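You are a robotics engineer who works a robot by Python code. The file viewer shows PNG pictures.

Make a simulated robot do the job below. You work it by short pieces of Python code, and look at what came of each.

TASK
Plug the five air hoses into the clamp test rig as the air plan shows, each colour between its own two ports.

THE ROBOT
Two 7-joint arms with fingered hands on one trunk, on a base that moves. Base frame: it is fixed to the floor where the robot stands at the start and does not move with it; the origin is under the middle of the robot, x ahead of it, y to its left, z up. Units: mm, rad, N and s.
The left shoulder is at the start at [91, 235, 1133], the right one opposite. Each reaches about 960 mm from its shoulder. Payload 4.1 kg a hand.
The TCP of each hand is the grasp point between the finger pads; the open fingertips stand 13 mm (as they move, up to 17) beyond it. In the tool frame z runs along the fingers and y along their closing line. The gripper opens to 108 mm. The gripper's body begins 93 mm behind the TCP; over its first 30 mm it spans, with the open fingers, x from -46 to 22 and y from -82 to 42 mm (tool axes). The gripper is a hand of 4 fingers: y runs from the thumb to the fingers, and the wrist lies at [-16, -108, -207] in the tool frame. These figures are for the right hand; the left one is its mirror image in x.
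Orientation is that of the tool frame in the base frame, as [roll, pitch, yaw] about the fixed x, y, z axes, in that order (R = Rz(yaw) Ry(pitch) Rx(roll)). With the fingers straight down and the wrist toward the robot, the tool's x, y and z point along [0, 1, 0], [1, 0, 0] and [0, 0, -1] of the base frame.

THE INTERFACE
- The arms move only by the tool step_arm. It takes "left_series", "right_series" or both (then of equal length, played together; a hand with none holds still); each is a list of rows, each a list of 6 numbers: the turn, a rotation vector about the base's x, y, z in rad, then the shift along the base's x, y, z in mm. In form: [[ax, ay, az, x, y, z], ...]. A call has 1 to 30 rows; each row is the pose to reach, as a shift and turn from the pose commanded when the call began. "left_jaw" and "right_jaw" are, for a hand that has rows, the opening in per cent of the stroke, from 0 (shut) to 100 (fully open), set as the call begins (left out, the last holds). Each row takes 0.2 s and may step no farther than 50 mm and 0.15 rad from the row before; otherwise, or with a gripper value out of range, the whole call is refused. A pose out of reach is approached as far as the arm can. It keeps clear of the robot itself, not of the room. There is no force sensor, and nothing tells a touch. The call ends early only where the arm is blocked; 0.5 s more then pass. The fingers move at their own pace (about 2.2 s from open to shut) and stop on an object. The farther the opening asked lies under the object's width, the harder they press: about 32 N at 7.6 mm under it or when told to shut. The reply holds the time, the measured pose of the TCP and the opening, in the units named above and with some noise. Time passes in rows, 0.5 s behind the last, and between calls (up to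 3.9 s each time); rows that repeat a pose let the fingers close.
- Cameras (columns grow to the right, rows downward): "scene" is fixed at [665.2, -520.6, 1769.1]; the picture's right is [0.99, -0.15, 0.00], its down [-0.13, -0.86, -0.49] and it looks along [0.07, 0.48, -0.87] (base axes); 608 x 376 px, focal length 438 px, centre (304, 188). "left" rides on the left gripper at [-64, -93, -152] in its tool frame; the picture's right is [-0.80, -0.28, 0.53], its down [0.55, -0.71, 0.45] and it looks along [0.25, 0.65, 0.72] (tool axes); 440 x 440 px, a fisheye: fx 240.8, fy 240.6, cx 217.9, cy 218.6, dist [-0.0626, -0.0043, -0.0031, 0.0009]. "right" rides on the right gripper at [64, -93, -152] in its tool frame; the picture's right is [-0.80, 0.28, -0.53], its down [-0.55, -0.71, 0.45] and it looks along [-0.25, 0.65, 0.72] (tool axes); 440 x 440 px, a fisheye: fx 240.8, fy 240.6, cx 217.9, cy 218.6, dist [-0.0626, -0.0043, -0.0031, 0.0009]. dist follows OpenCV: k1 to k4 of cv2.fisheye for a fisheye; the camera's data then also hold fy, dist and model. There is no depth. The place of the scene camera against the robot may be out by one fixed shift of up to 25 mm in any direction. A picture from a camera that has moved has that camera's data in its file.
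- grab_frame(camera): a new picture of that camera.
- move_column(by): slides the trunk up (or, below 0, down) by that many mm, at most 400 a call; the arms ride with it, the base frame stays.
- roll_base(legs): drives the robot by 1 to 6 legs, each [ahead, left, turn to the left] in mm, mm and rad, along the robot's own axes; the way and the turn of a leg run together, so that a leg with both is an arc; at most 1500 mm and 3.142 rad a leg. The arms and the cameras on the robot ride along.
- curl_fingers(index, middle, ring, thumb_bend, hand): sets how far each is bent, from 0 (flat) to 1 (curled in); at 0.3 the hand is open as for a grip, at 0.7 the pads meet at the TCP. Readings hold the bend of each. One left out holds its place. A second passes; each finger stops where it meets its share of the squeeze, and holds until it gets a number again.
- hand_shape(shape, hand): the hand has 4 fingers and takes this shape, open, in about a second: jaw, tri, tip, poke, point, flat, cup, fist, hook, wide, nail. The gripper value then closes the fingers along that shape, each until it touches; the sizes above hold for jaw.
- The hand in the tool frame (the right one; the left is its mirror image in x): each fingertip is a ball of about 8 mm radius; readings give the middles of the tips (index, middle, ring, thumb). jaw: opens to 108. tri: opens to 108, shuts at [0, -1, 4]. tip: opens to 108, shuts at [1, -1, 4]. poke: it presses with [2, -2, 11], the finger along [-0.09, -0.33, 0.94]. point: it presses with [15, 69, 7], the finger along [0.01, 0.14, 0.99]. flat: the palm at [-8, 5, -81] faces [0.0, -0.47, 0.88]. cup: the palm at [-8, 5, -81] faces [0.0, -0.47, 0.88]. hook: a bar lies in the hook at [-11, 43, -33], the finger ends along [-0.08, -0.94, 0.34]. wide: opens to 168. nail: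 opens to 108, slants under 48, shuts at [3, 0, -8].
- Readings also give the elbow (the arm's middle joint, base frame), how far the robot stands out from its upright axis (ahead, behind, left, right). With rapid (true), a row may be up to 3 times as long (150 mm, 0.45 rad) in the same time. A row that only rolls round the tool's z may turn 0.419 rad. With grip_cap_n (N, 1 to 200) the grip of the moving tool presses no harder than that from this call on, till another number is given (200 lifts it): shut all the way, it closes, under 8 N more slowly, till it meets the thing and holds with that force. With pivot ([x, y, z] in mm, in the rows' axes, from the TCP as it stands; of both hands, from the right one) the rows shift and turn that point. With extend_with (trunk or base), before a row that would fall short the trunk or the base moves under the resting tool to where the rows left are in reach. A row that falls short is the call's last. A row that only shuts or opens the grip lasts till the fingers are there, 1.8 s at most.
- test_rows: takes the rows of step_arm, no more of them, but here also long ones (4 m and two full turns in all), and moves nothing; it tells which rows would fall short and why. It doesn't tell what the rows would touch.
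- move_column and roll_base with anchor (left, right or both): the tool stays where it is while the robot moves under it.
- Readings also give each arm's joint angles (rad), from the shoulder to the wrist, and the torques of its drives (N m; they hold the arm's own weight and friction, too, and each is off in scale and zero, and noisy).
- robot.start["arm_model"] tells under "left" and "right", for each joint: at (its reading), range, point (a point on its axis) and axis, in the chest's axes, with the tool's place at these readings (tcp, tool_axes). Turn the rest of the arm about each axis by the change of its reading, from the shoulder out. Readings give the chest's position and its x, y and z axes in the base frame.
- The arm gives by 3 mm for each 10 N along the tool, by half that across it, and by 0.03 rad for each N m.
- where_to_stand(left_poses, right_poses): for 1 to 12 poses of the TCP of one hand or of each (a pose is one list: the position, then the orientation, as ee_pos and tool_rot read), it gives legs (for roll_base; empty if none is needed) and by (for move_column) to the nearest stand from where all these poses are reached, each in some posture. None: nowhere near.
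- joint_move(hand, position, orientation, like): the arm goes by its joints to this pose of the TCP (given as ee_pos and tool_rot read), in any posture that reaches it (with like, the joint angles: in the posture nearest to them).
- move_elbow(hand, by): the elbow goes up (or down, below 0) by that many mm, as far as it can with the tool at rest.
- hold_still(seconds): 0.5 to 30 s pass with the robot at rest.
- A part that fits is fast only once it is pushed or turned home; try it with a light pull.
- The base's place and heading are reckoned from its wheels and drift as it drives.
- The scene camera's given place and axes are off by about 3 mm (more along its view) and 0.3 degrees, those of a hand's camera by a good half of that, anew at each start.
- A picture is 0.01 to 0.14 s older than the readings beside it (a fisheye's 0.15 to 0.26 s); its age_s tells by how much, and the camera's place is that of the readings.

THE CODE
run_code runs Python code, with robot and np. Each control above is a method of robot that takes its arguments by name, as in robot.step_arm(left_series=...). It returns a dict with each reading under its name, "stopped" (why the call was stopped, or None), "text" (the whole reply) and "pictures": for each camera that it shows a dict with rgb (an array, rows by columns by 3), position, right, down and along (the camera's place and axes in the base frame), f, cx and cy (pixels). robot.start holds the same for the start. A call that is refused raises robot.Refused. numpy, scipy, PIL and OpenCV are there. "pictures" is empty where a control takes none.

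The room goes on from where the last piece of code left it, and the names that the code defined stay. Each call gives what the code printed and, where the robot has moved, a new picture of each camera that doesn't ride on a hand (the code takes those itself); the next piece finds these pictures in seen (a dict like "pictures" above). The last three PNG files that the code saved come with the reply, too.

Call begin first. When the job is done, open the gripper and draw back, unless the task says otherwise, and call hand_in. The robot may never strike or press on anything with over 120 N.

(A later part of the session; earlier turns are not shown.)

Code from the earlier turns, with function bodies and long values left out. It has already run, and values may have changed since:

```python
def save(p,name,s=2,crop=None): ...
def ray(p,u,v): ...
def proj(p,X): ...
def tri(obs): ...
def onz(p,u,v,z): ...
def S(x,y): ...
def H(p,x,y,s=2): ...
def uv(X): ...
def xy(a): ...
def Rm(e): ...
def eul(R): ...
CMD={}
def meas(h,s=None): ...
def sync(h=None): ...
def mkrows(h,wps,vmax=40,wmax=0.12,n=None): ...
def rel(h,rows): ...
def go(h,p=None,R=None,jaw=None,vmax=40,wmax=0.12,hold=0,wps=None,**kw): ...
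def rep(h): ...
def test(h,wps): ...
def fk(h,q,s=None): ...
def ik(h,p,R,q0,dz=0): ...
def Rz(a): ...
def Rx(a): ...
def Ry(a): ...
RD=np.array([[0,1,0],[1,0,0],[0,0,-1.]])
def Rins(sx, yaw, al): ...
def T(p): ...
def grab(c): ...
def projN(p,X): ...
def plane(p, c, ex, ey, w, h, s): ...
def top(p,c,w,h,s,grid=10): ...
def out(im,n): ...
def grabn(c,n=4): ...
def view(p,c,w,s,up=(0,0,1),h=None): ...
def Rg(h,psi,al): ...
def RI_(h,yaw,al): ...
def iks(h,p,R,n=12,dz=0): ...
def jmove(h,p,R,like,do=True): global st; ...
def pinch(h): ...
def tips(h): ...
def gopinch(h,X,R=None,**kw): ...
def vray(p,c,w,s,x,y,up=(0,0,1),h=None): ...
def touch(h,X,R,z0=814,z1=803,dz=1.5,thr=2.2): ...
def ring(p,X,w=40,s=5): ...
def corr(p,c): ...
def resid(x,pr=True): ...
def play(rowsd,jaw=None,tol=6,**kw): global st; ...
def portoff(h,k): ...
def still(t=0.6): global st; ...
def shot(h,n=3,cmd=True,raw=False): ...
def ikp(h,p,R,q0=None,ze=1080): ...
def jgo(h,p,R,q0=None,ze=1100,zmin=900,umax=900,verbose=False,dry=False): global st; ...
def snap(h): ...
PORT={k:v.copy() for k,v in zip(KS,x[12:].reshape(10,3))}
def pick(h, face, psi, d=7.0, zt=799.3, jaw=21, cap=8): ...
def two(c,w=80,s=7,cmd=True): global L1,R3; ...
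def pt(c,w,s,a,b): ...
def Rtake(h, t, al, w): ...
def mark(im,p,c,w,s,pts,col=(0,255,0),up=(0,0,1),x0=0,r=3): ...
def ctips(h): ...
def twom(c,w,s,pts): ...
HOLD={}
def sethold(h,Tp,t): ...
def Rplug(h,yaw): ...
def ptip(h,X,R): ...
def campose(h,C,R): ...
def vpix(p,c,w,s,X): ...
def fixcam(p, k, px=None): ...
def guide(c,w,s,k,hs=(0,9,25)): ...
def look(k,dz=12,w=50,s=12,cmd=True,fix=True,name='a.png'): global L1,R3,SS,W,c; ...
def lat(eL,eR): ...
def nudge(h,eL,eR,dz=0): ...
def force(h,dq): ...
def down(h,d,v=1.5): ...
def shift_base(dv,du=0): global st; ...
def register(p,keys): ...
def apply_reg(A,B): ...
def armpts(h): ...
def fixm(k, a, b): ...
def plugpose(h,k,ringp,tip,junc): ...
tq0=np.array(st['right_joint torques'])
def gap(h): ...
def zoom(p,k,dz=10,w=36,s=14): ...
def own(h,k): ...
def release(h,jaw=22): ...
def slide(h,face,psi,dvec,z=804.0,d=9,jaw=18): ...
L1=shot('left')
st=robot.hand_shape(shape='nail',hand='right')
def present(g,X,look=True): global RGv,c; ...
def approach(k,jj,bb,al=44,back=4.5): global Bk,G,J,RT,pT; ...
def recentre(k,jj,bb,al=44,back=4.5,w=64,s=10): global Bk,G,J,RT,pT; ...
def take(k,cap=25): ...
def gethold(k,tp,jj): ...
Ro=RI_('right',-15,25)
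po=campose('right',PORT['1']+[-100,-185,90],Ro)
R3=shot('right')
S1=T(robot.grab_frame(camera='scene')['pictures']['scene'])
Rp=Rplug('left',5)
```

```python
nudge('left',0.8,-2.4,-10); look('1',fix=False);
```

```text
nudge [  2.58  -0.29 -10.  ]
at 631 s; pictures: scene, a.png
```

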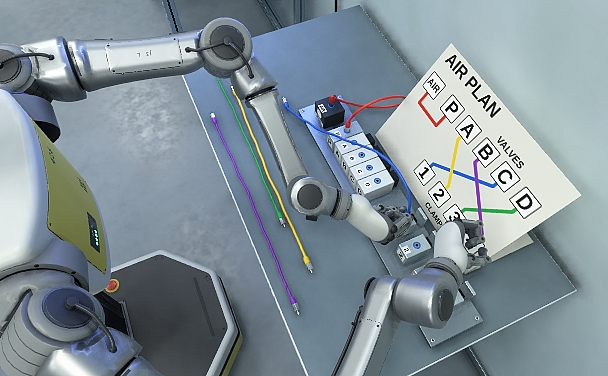

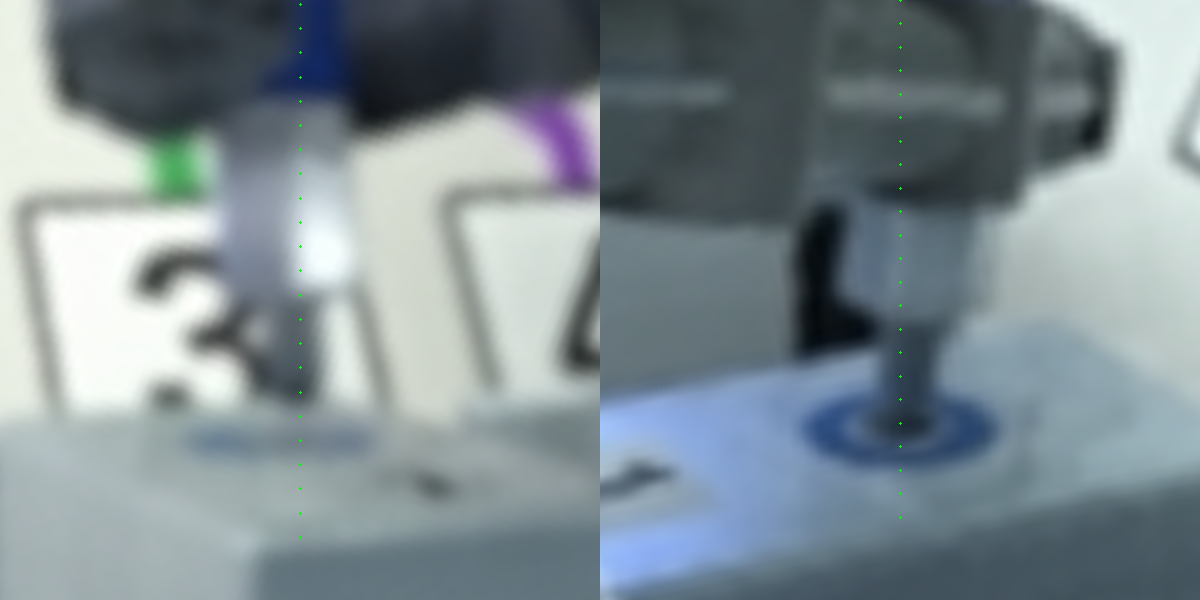

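```python
nudge('left',1.0,0.4,-0.5); look('1',fix=False);
```

```text
nudge [ 0.12  1.05 -0.5 ]
at 638 s; pictures: scene, a.png
```

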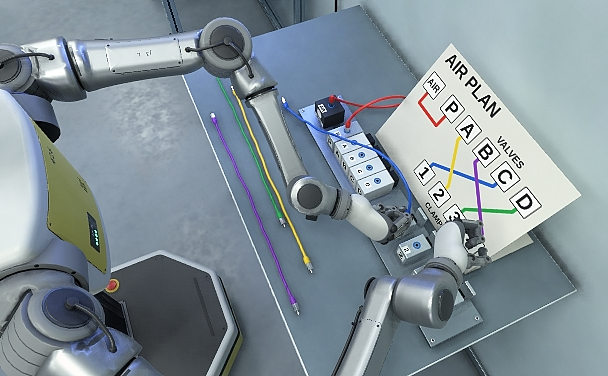

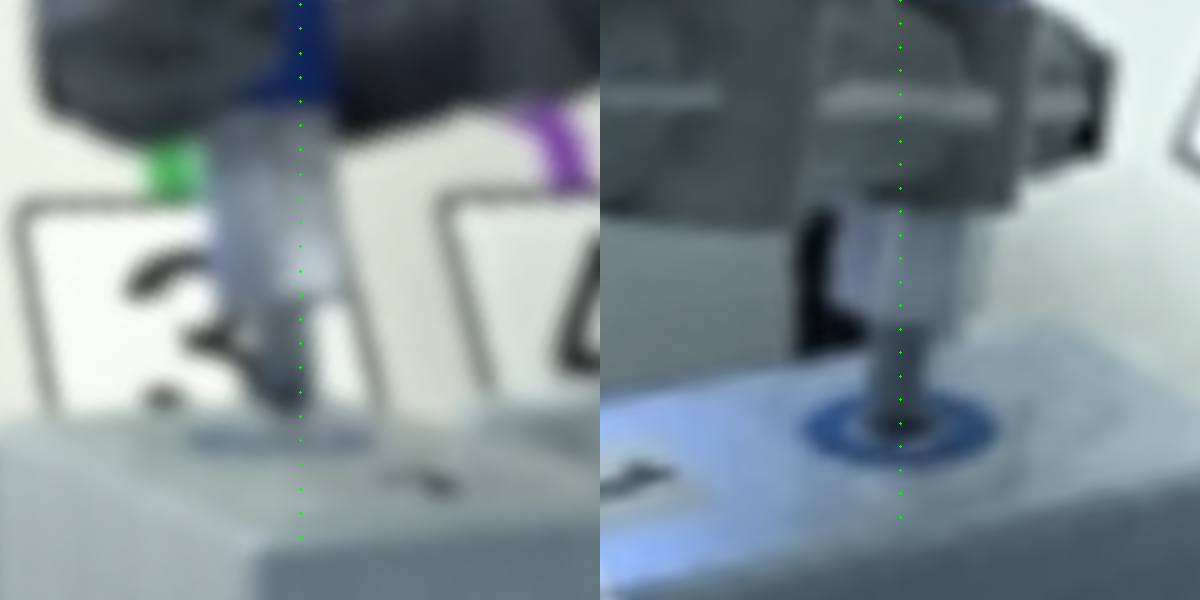

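```python
def start_in(h,k,eL,eR,d0=1.5):
    global tq0
    tq0=np.array(st[h+'_joint torques'])
    go(h,CMD[h][0]+lat(eL,eR)+[0,0,-d0],vmax=1.5)
    down(h,4); a=look(k,fix=False,name=None,w=46)
    down(h,4); b=look(k,fix=False,name=None,w=46); out(np.vstack([a,b]),'a.png')
start_in('left','1',0.15,-0.45)
```

```text
err [-0.48 -0.37 -0.1 ] dtq [-1.48 -1.87 -2.98  0.49  0.28  0.73  0.01] F [ 0.74 -2.05 -4.52] tips [ -0.1   9.    4.3  -0.1 -12.    2.5]
err [-0.2   1.01  3.1 ] dtq [-4.5  -2.6  -6.95  1.13  1.04  1.46  0.24] F [  0.46  -1.41 -10.44] tips [ -0.1   9.    4.3  -0.1 -12.    2.5]
at 646 s; pictures: scene, a.png
```

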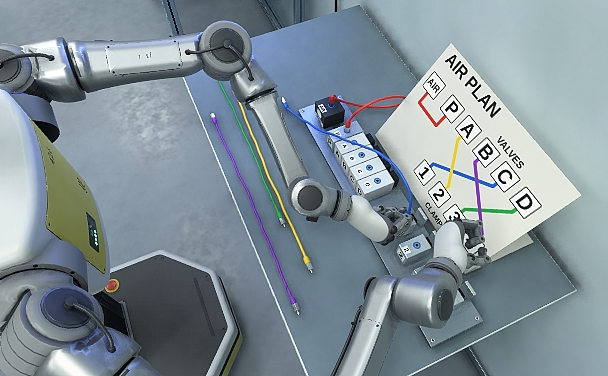

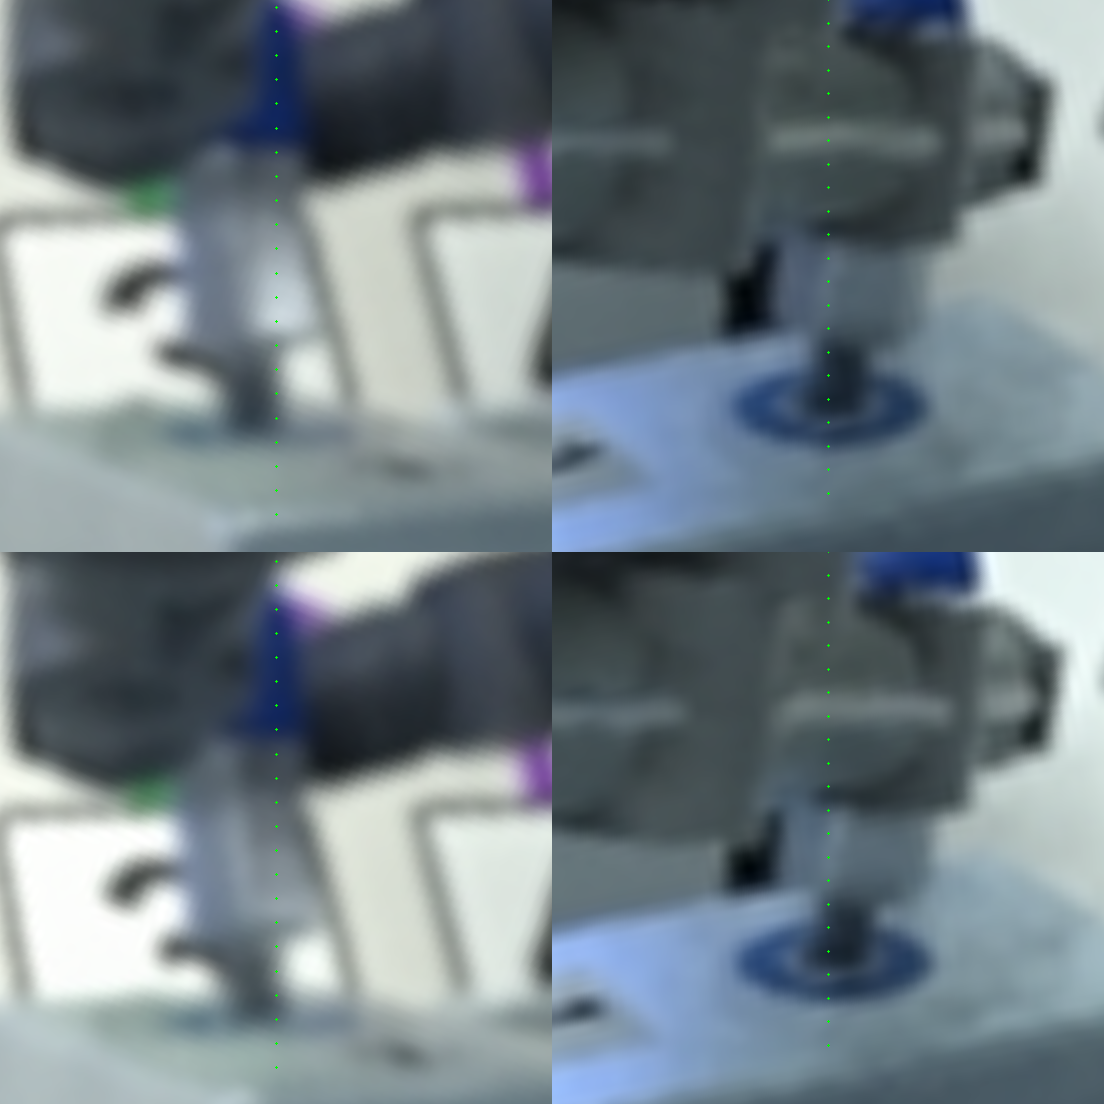

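```python
down('left',-2)
go('left',CMD['left'][0]+[-4.0,-0.5,0],vmax=1,hold=1); down('left',0); a=look('1',fix=False,name=None,w=46)
down('left',3); b=look('1',fix=False,name=None,w=46); out(np.vstack([a,b]),'a.png')
```

```text
err [-0.44  1.28  1.6 ] dtq [-1.93 -0.73 -3.97  0.35  0.4   0.54  0.07] F [-0.13  0.42 -4.61] tips [ -0.1   9.    4.3  -0.1 -12.    2.5]
err [-0.   -0.96  1.8 ] dtq [-3.23 -2.35 -3.23  0.75  0.61  1.05  0.03] F [ 0.92 -2.54 -6.87] tips [ -2.5   9.2   3.1  -1.2 -11.8   3.6]
err [-0.81 -0.53  3.6 ] dtq [-4.88 -2.49 -5.74  1.9   0.99  1.26  0.13] F [-2.73  0.78 -8.69] tips [ -2.5   9.2   3.1  -1.2 -11.8   3.6]
at 652 s; pictures: scene, a.png
```

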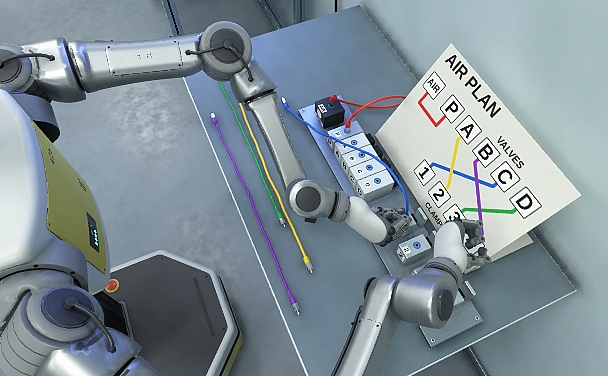

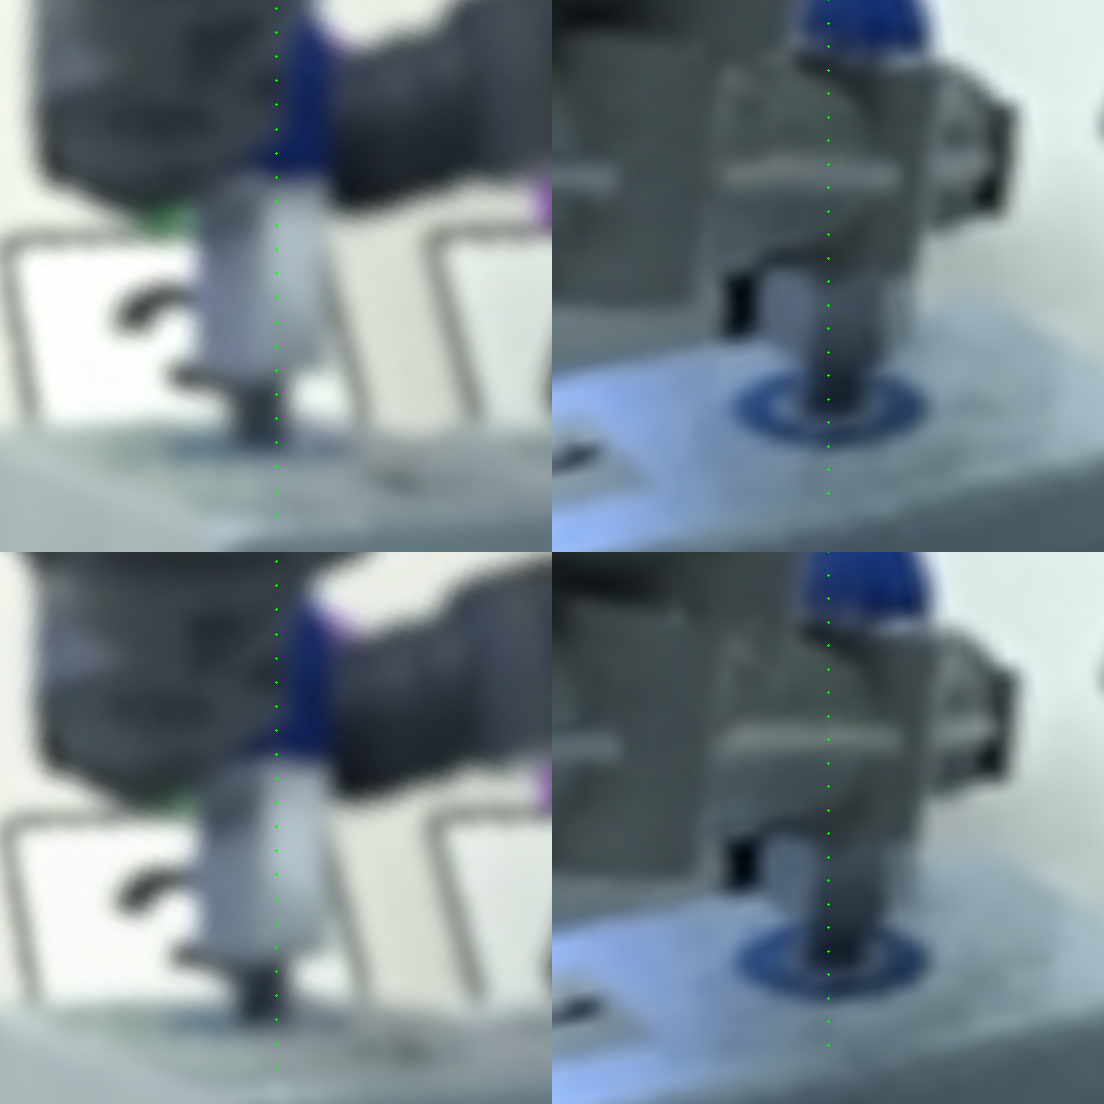

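```python
go('left',CMD['left'][0]+lat(0,1.6),vmax=1)
down('left',3); a=look('1',fix=False,name=None,w=46)
down('left',3); b=look('1',fix=False,name=None,w=46); out(np.vstack([a,b]),'a.png')
```

```text
err [ 2.75 -1.47  5.5 ] dtq [-6.4  -2.91 -7.42  1.75  1.44  1.63  0.19] F [ -1.03  -0.15 -12.24] tips [ -2.5   9.2   3.1  -1.2 -11.8   3.6]
err [ 0.4 -0.6  4.2] dtq [-6.21 -2.77 -7.09  1.76  1.31  1.62  0.12] F [ -1.35  -0.01 -11.65] tips [ -2.5   9.2   3.1  -1.2 -11.8   3.6]
at 657 s; pictures: scene, a.png
```

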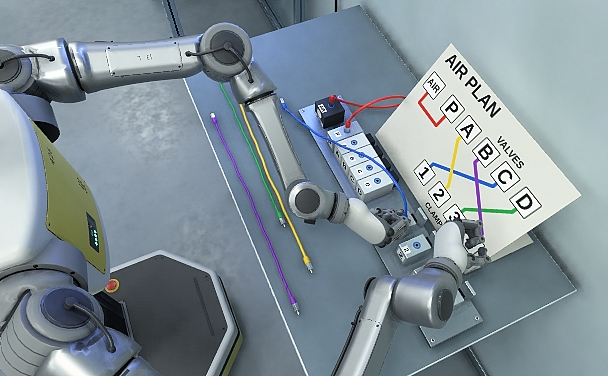

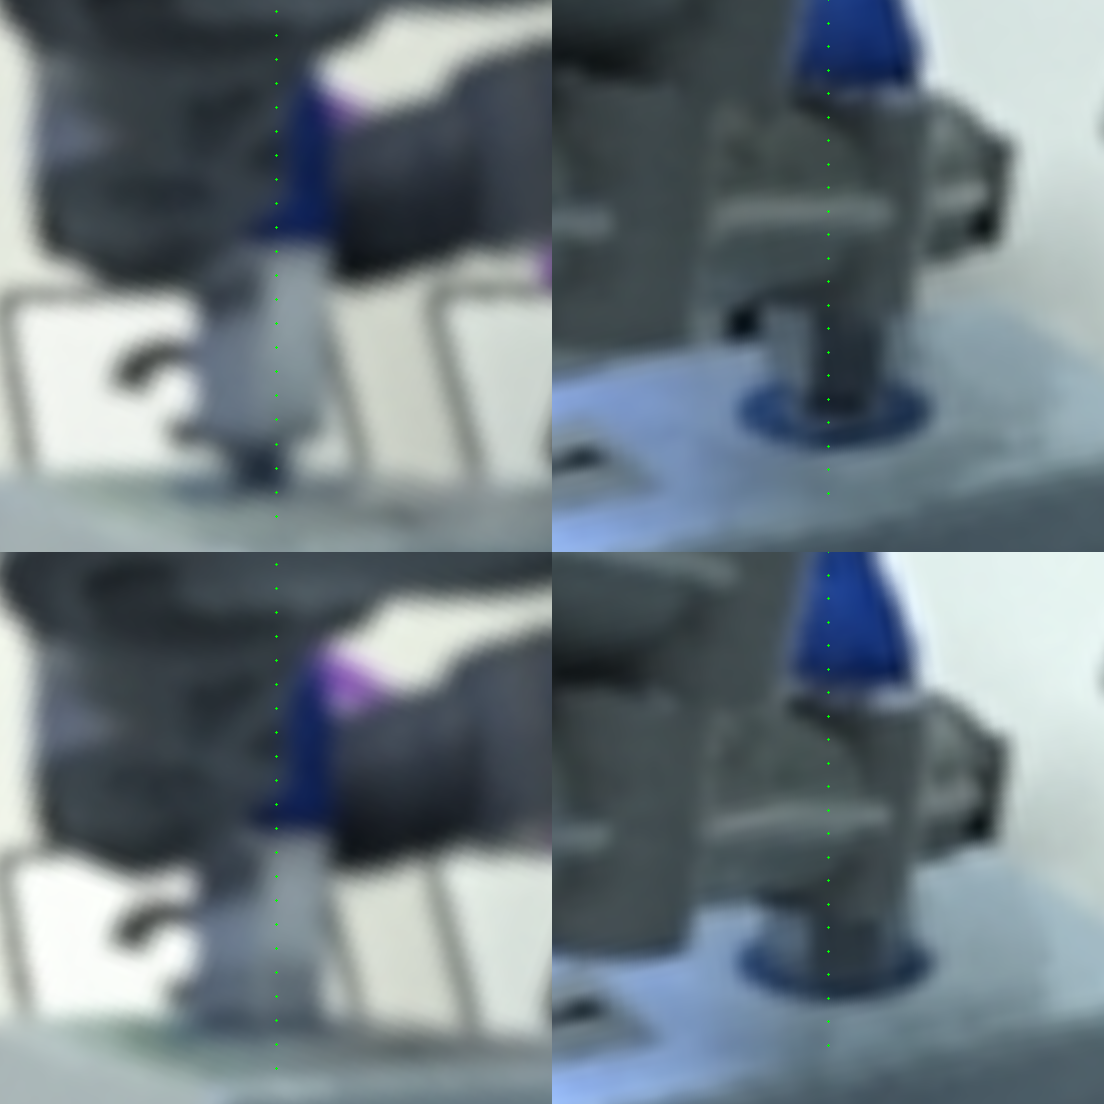

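```python
def home(h,k,steps=(2,2,1.5)):
    for d in steps: down(h,d)
    a=look(k,fix=False,name=None,w=46)
    down(h,-(gap(h)+0.5),v=2); down(h,-2.5); b=look(k,fix=False,name=None,w=46); out(np.vstack([a,b]),'a.png')
home('left','1')
```

```text
err [-0.02 -0.59  5.7 ] dtq [-7.12 -3.13 -9.48  2.36  1.55  1.86  0.34] F [ -2.96   1.39 -13.57] tips [ -2.5   9.2   3.1  -1.2 -11.8   3.6]
err [ 0.66 -0.78  6.5 ] dtq [ -8.44  -2.78 -10.41   2.07   1.85   2.03   0.5 ] F [ -1.86   1.46 -15.83] tips [ -2.5   9.2   3.1  -1.2 -11.8   3.6]
err [ 0.32 -0.89  7.6 ] dtq [ -8.63  -3.38 -10.92   2.16   1.83   2.21   0.38] F [ -1.62   0.62 -16.66] tips [ -2.5   9.2   3.1  -1.2 -11.8   3.6]
err [0.47 0.41 1.4 ] dtq [-2.25 -2.06 -1.83  0.71  0.3   0.54 -0.08] F [-0.34 -1.46 -4.06] tips [ -2.5   9.2   3.1  -1.2 -11.8   3.6]
err [ 1.3  -0.34 -1.4 ] dtq [ 2.76 -0.64  4.16 -0.6  -0.91 -0.57 -0.21] F [ 1.25 -3.02  4.96] tips [ -1.6   8.7   4.2  -1.2 -11.8   3.6]
at 666 s; pictures: scene, a.png
```

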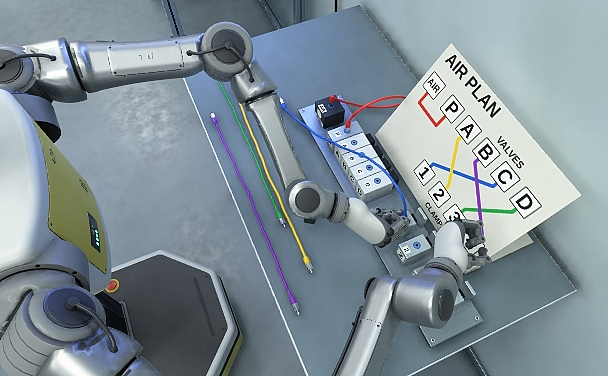

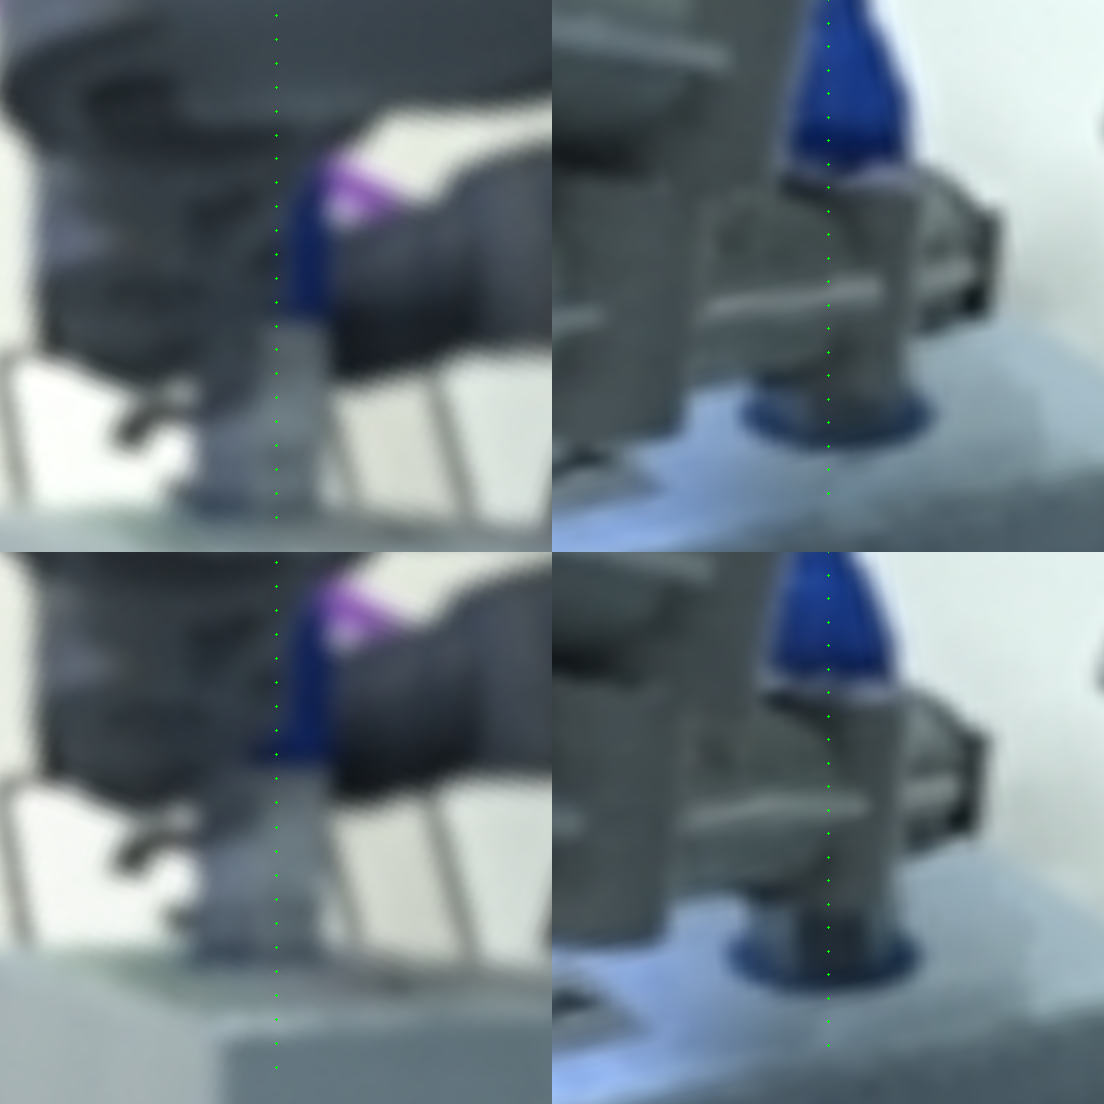

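```python
down('left',7,v=2); release('left')
look('1',dz=20,fix=False,w=70,s=9); save(L1,'l.png')
go('right',CMD['right'][0]+[-130,-40,50],vmax=25)
go('left',CMD['left'][0]+[-70,0,60],vmax=20)
```

```text
err [-0.1  -0.15  5.2 ] dtq [-3.66 -2.63 -4.16  1.39  0.65  1.18  0.12] F [-1.05 -1.3  -7.23] tips [ -1.6   8.7   4.2  -1.2 -11.8   3.6]
err [-0.21 -0.54  1.1 ] dtq [-0.31 -1.88  1.43  0.22 -0.4   0.17 -0.22] F [ 0.46 -3.04 -0.13] tips [ -1.6   8.7   4.2  -1.2 -11.8   3.6]
at 680 s; pictures: scene, a.png, l.png
```

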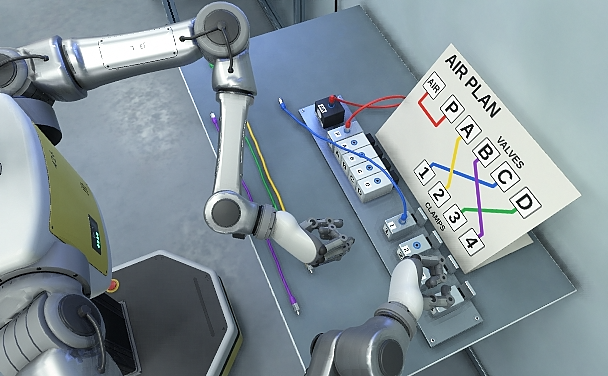

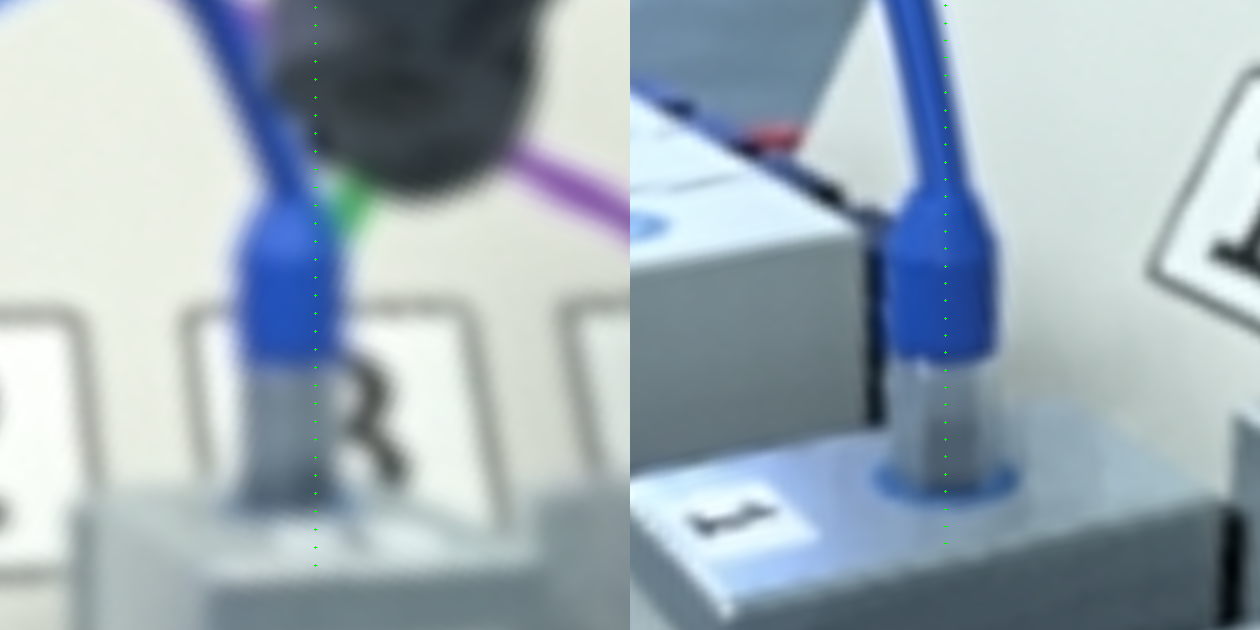

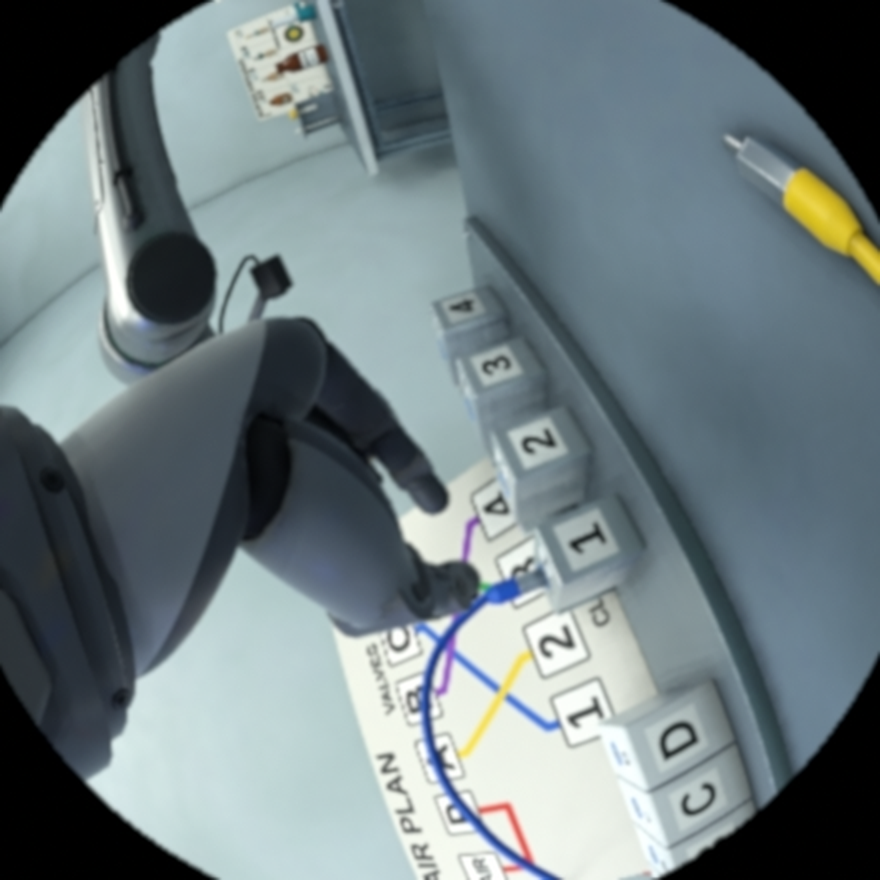

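```python
S1=T(robot.grab_frame(camera='scene')['pictures']['scene']); X=onz(S1,282,102,805); print(X)
go('left',[720,-150,1020],vmax=30)
st=robot.hand_shape(shape='nail',hand='left');go('left',jaw=20,hold=4,grip_cap_n=8)
jgo('left',[760,130,950],RD,q0=[.7,1.2,-.7,2.2,.8,-1.3,1.2],verbose=True); go('left',[765,135,870]); still()
L1=shot('left'); out(top(L1,[775,70,805.5],140,120,6),'a.png')
```

```text
[778.78  95.29 805.  ]
ik [ 0.78  1.32 -0.74  2.27  0.91 -1.34  1.14] 0.0 0.25 path [ 716.14 -148.57  950.  ] [ 782.58  130.   1024.29]
at 690 s; pictures: scene, a.png
```

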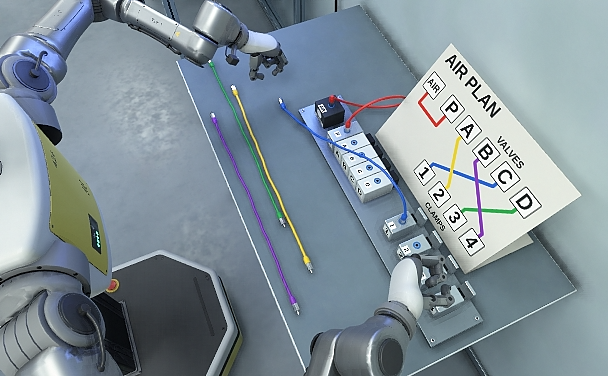

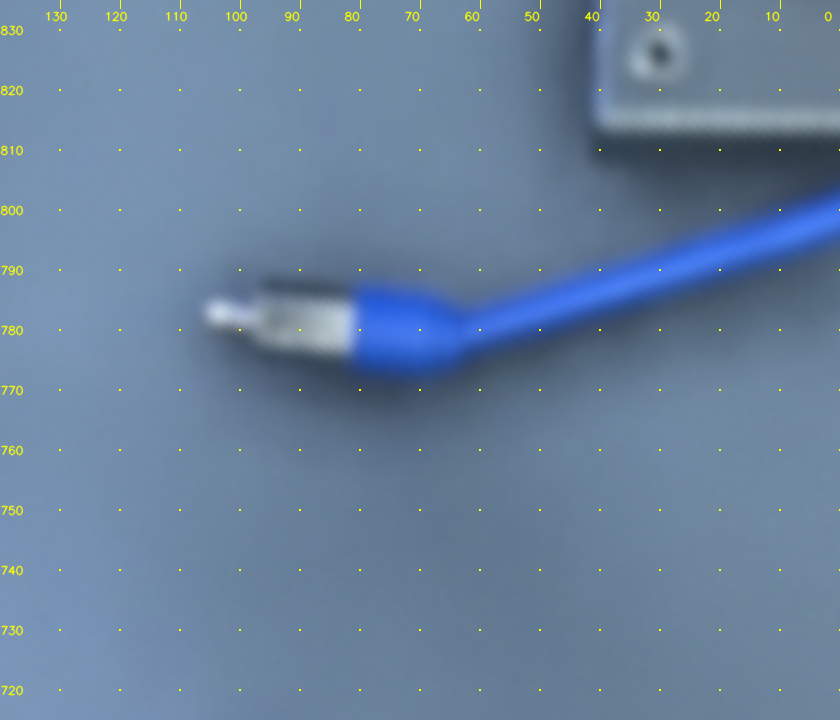

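```python
go('right',[730,-480,1030],vmax=30)
st=robot.hand_shape(shape='tip',hand='right'); go('right',jaw=27,hold=4,grip_cap_n=20)
jgo('right',[700,-330,1050],Ry(20)@Rg('right',90,45),q0=[1.1,.9,-1,2,1.2,-1,1.7],verbose=True)
pick('left',(782,97),85,d=7.5,zt=799.5,jaw=20)
present('left',[765,30,950]); save(R3,'r.png')
```

```text
ik [ 0.9   1.22 -0.55  2.29  1.52 -1.15  1.6 ] 0.0 0.23 path [ 700.   -477.66 1007.33] [ 733.48 -330.   1050.  ]
left p [782.53  91.92 800.1 ] err [0.97 0.   0.6 ] roterr(mrad) [-4.21 -2.23 -0.05] w 21.4 q [0.623, 1.091, -0.892, 2.094, 0.583, -1.178, 1.086] elb [ 433.09  362.75 1001.3 ]
dtorque [-1.9  -0.77 -1.88  0.01  0.33 -0.22 -0.04] [[800.39  88.68 806.25]
 [763.3   93.94 809.55]]
8.2 [[-2.8, 11.7, -7.8], [8.7, -4.2, -58.4], [27.3, -6.7, -66.4], [-2.1, -11.7, -9.4]]
6.4 [[-2.5, 9.9, -8.5], [9.2, -3.1, -63.3], [27.1, -4.7, -70.6], [-1.9, -11.0, -8.7]]
left p [764.85  29.68 952.3 ] err [-0.15 -0.32  2.3 ] roterr(mrad) [ 2.    1.14 -1.32] w 5.4 q [0.262, 0.846, -0.798, 2.093, -1.159, -1.023, 1.745] elb [354.03 325.01 877.5 ]
left elbow [350.2  323.33 877.9 ] wrist [528.46  46.1  920.68] [580.97  46.2  937.06] cam [589.35 -34.53 915.49]
[[-2.5, 9.9, -8.5], [9.2, -3.1, -63.3], [27.1, -4.8, -71.2], [-1.9, -11.0, -8.7]]
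ik [ 1.28  0.7  -1.12  1.99  1.08 -1.03  1.98] 0.0 0.52 path [ 695.4  -329.76  990.  ] [ 765.2   -90.   1051.73]
at 712 s; pictures: scene, a.png, r.png
```

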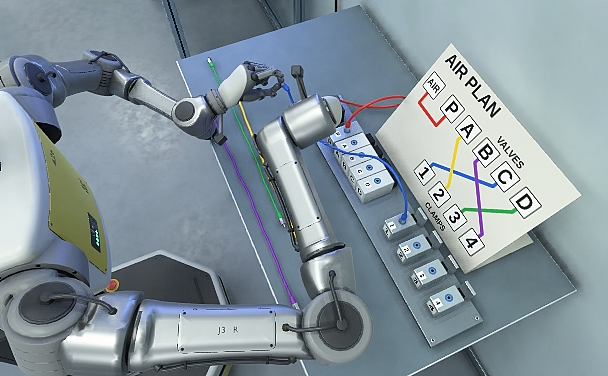

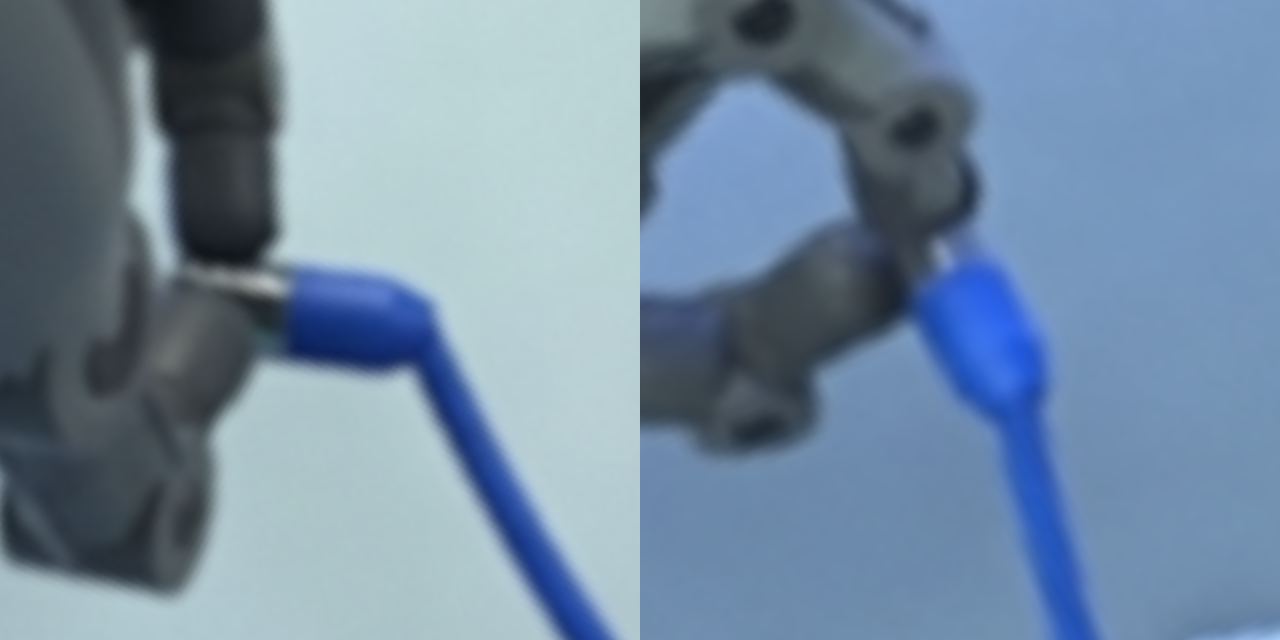

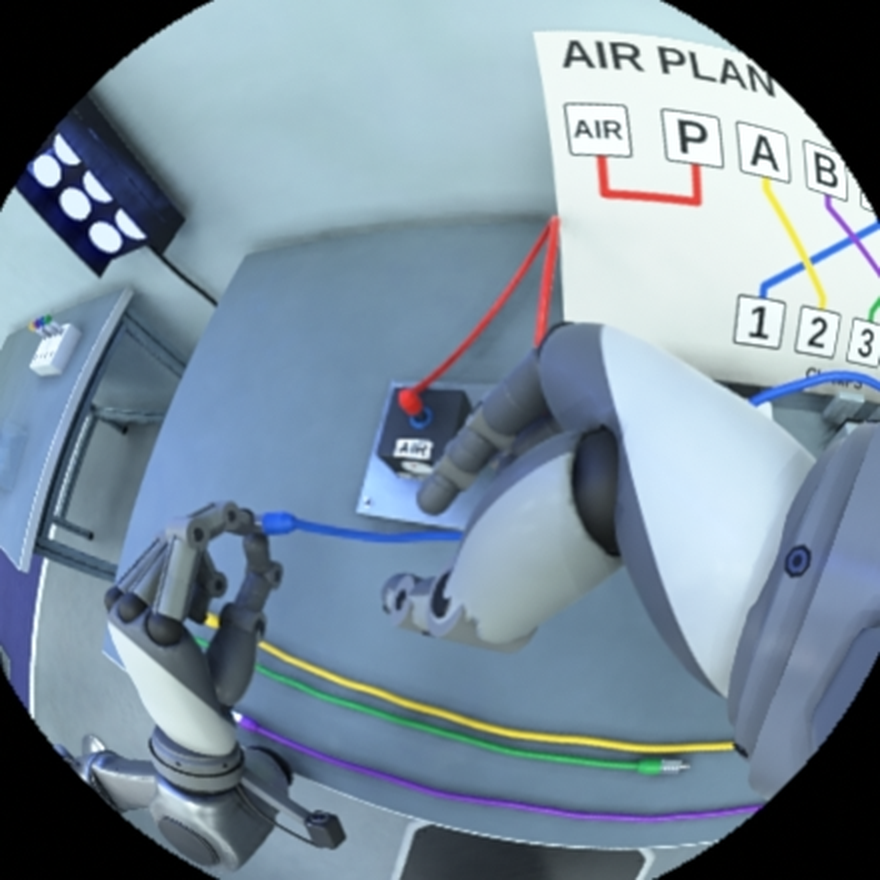

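```python
approach('right',((292,316),(955,285)),((432,330),(1022,410)),al=45)
```

```text
[765.38  19.2  949.1 ] [0.5, 0.5]
[769.98   1.41 946.69] [0.4, 0.4]
t [-0.25  0.96  0.13] 18.530874221820362
right p [769.41  12.44 948.8 ] err [ 0.19 -0.21 -0.72] roterr(mrad) [-1.19 -1.54 -1.62] w 30.3 q [1.244, 0.452, -1.119, 1.712, 1.201, -0.846, 1.621] elb [ 609.48 -484.91 1051.7 ]
at 716 s; pictures: scene, a.png
```

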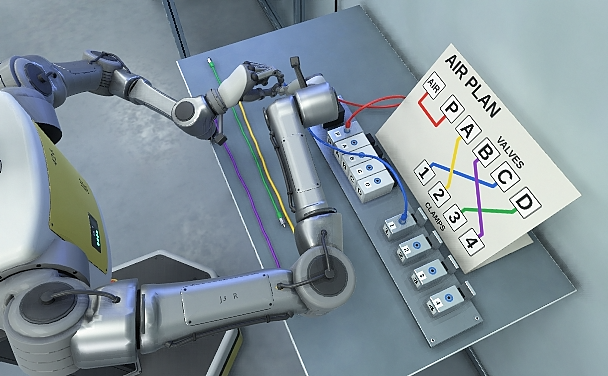

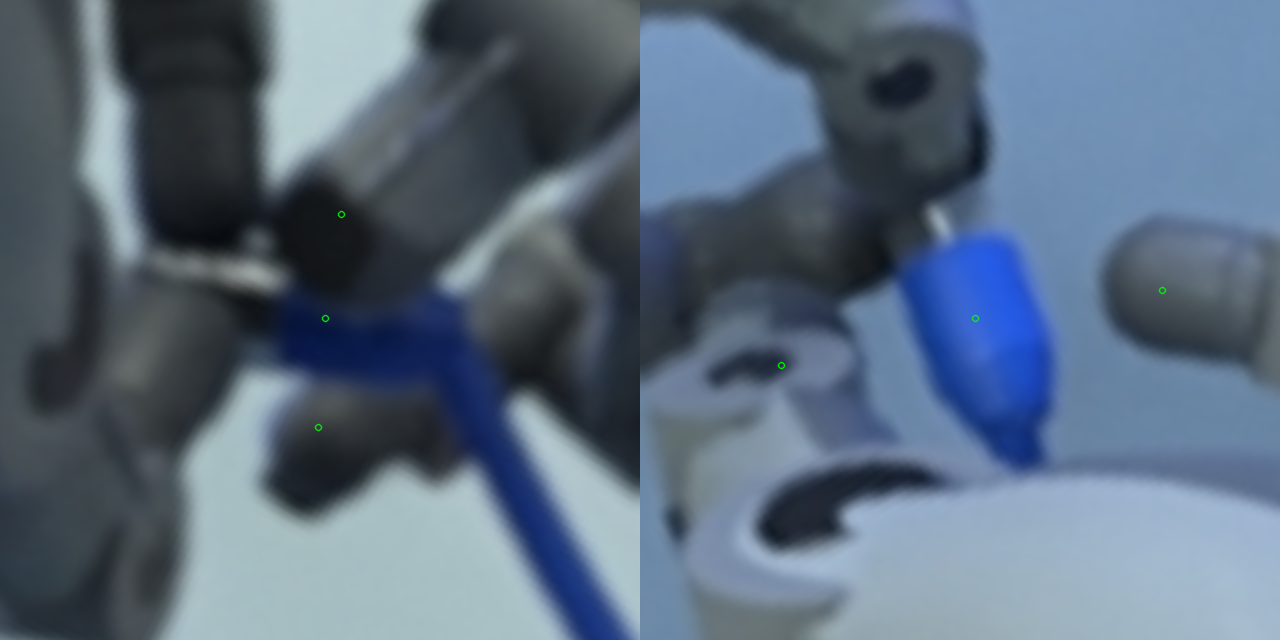

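```python
c=take('right')
```

```text
5.6 [[0.9, 7.4, 4.5], [-8.3, -1.8, -63.2], [-27.4, -3.8, -71.8], [-0.5, -12.1, 1.2]]
5.5 [[0.9, 7.4, 4.5], [-8.3, -1.8, -63.2], [-27.4, -3.8, -71.8], [-0.5, -12.1, 1.2]]
at 725 s; pictures: scene, a.png
```

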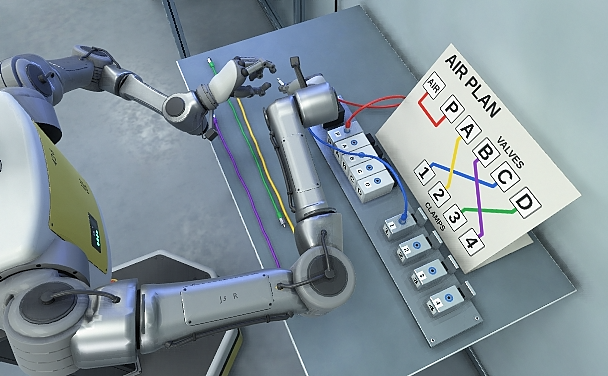

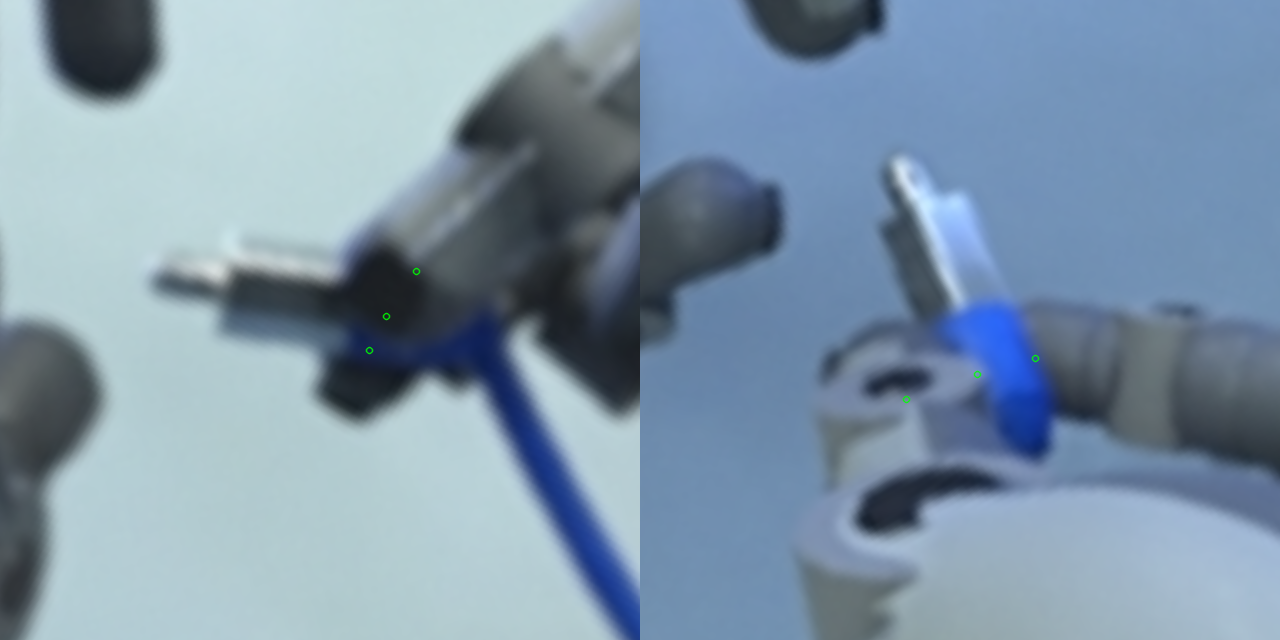

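```python
gethold('right',((153,277),(898,157)),((350,305),(968,320)))
go('left',CMD['left'][0]+[-10,100,30],vmax=20,jaw=8)
go('left',[740,200,1000],Rg('left',-90,20),vmax=25)
Rp=Rplug('right',10)
w=[(ptip('right',[800,-90,1100],Rp),Rp),(ptip('right',[870,-190,1230],Rp),Rp),(ptip('right',[970,-210,1200],Rp),Rp),(ptip('right',[970,-230,1000],Rp),Rp),(ptip('right',PORT['C']+[0,0,30],Rp),Rp)]
print(test('right',w))
go('right',wps=w[:2],vmax=15,wmax=0.07); rep('right'); armpts('right')
jgo('left',[720,60,1000],RI_('left',0,20),verbose=True); still()
L1=shot('left'); save(L1,'l.png')
```

```text
[758.74  43.64 953.65] [0.9, 0.9]
[766.1   20.27 950.49] [1.0, 1.0]
24.69803848256585
hold (array([22.6 , -2.21, 23.91]), array([ 0.69, -0.05,  0.72])) alpha 46.010924884654784
every row is in reach
right fingertips at the last pose, as now bent (base frame): [[905.0, 21.0, 921.0], [874.0, -6.0, 976.0], [882.0, -6.0, 994.0], [912.0, 2.0, 923.0]]
right p [ 870.2  -189.54 1261.8 ] err [ 0.58 -0.12 -1.16] roterr(mrad) [-2.21  4.25  4.54] w 0.0 q [1.841, 0.935, -1.169, 1.684, 1.749, -0.845, -0.672] elb [ 551.76 -581.91 1313.5 ]
right elbow [ 551.38 -579.97 1313.88] wrist [ 749.1  -319.54 1420.32] [ 774.94 -281.45 1390.2 ] cam [ 730.77 -303.15 1321.79]
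ik [ 0.52  1.58 -0.92  2.37 -0.38 -0.31  0.41] 0.0 0.14 path [720.    60.   991.77] [ 771.17  205.05 1001.61]
at 743 s; pictures: scene, l.png
```

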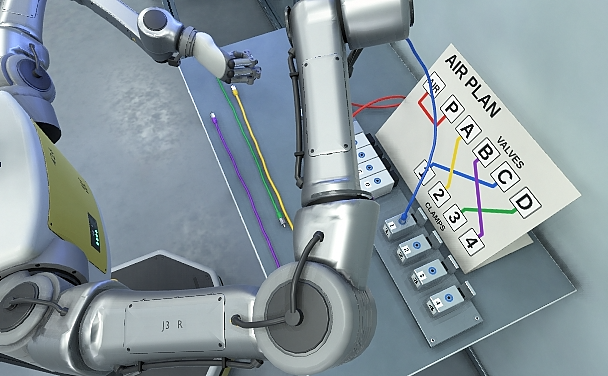

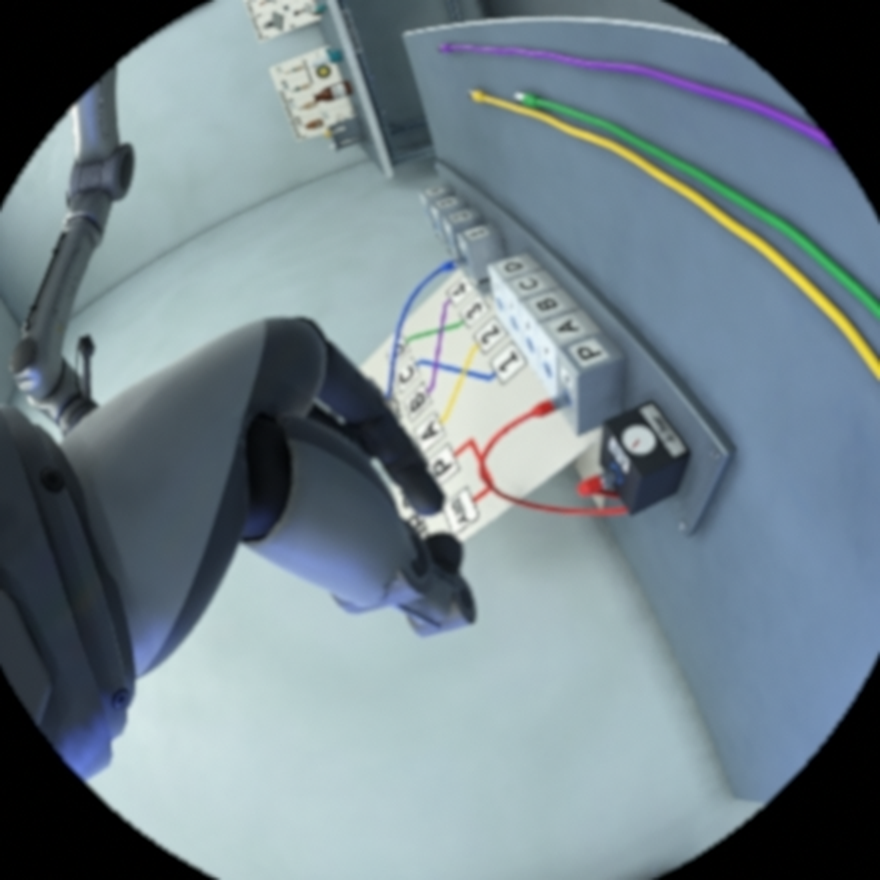

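```python
print(st['right_fingertips'])
R3=shot('right'); X=CMD['right'][0]+CMD['right'][1]@HOLD['right'][0]
im=np.ascontiguousarray(view(R3,X+[0,0,20],90,8)); mark(im,R3,X+[0,0,20],90,8,[X,X+[0,0,25]]); out(im,'a.png')
```

```text
[[1.2, 7.1, 5.1], [-8.3, -1.8, -63.2], [-27.4, -3.8, -71.8], [-0.7, -12.4, 2.6]]
at 743 s; pictures: a.png
```

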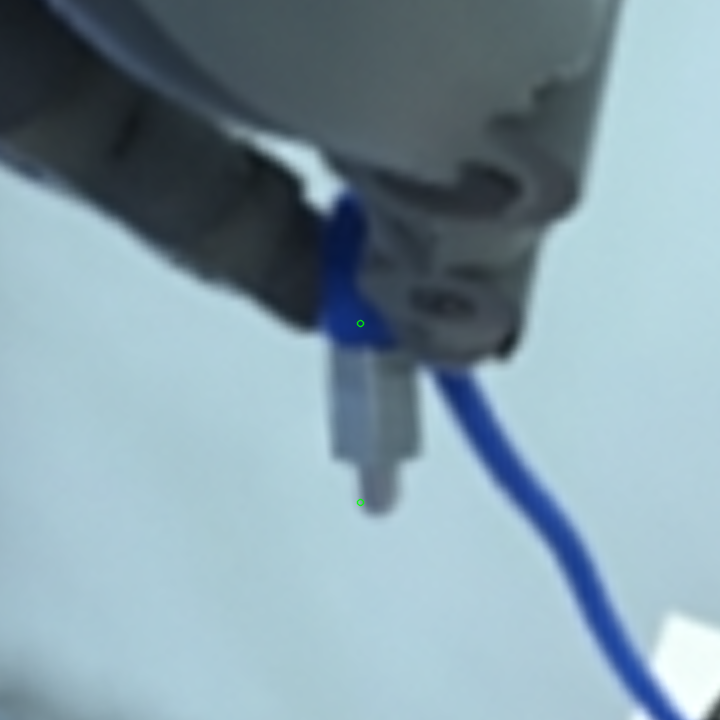

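```python
go('right',wps=[(ptip('right',[940,-210,1190],Rp),Rp),(ptip('right',[940,-230,1040],Rp),Rp)],vmax=12); rep('right'); still()
L1=shot('left'); out(view(L1,[920,-280,950],420,2.4,h=340),'a.png')
```

```text
right p [ 939.41 -229.6  1075.  ] err [-0.21 -0.17  2.04] roterr(mrad) [-2.2   4.25  2.54] w 0.0 q [1.552, 0.904, -1.281, 1.662, 1.599, -0.599, -0.822] elb [ 573.37 -605.03 1212.7 ]
at 748 s; pictures: scene, a.png
```

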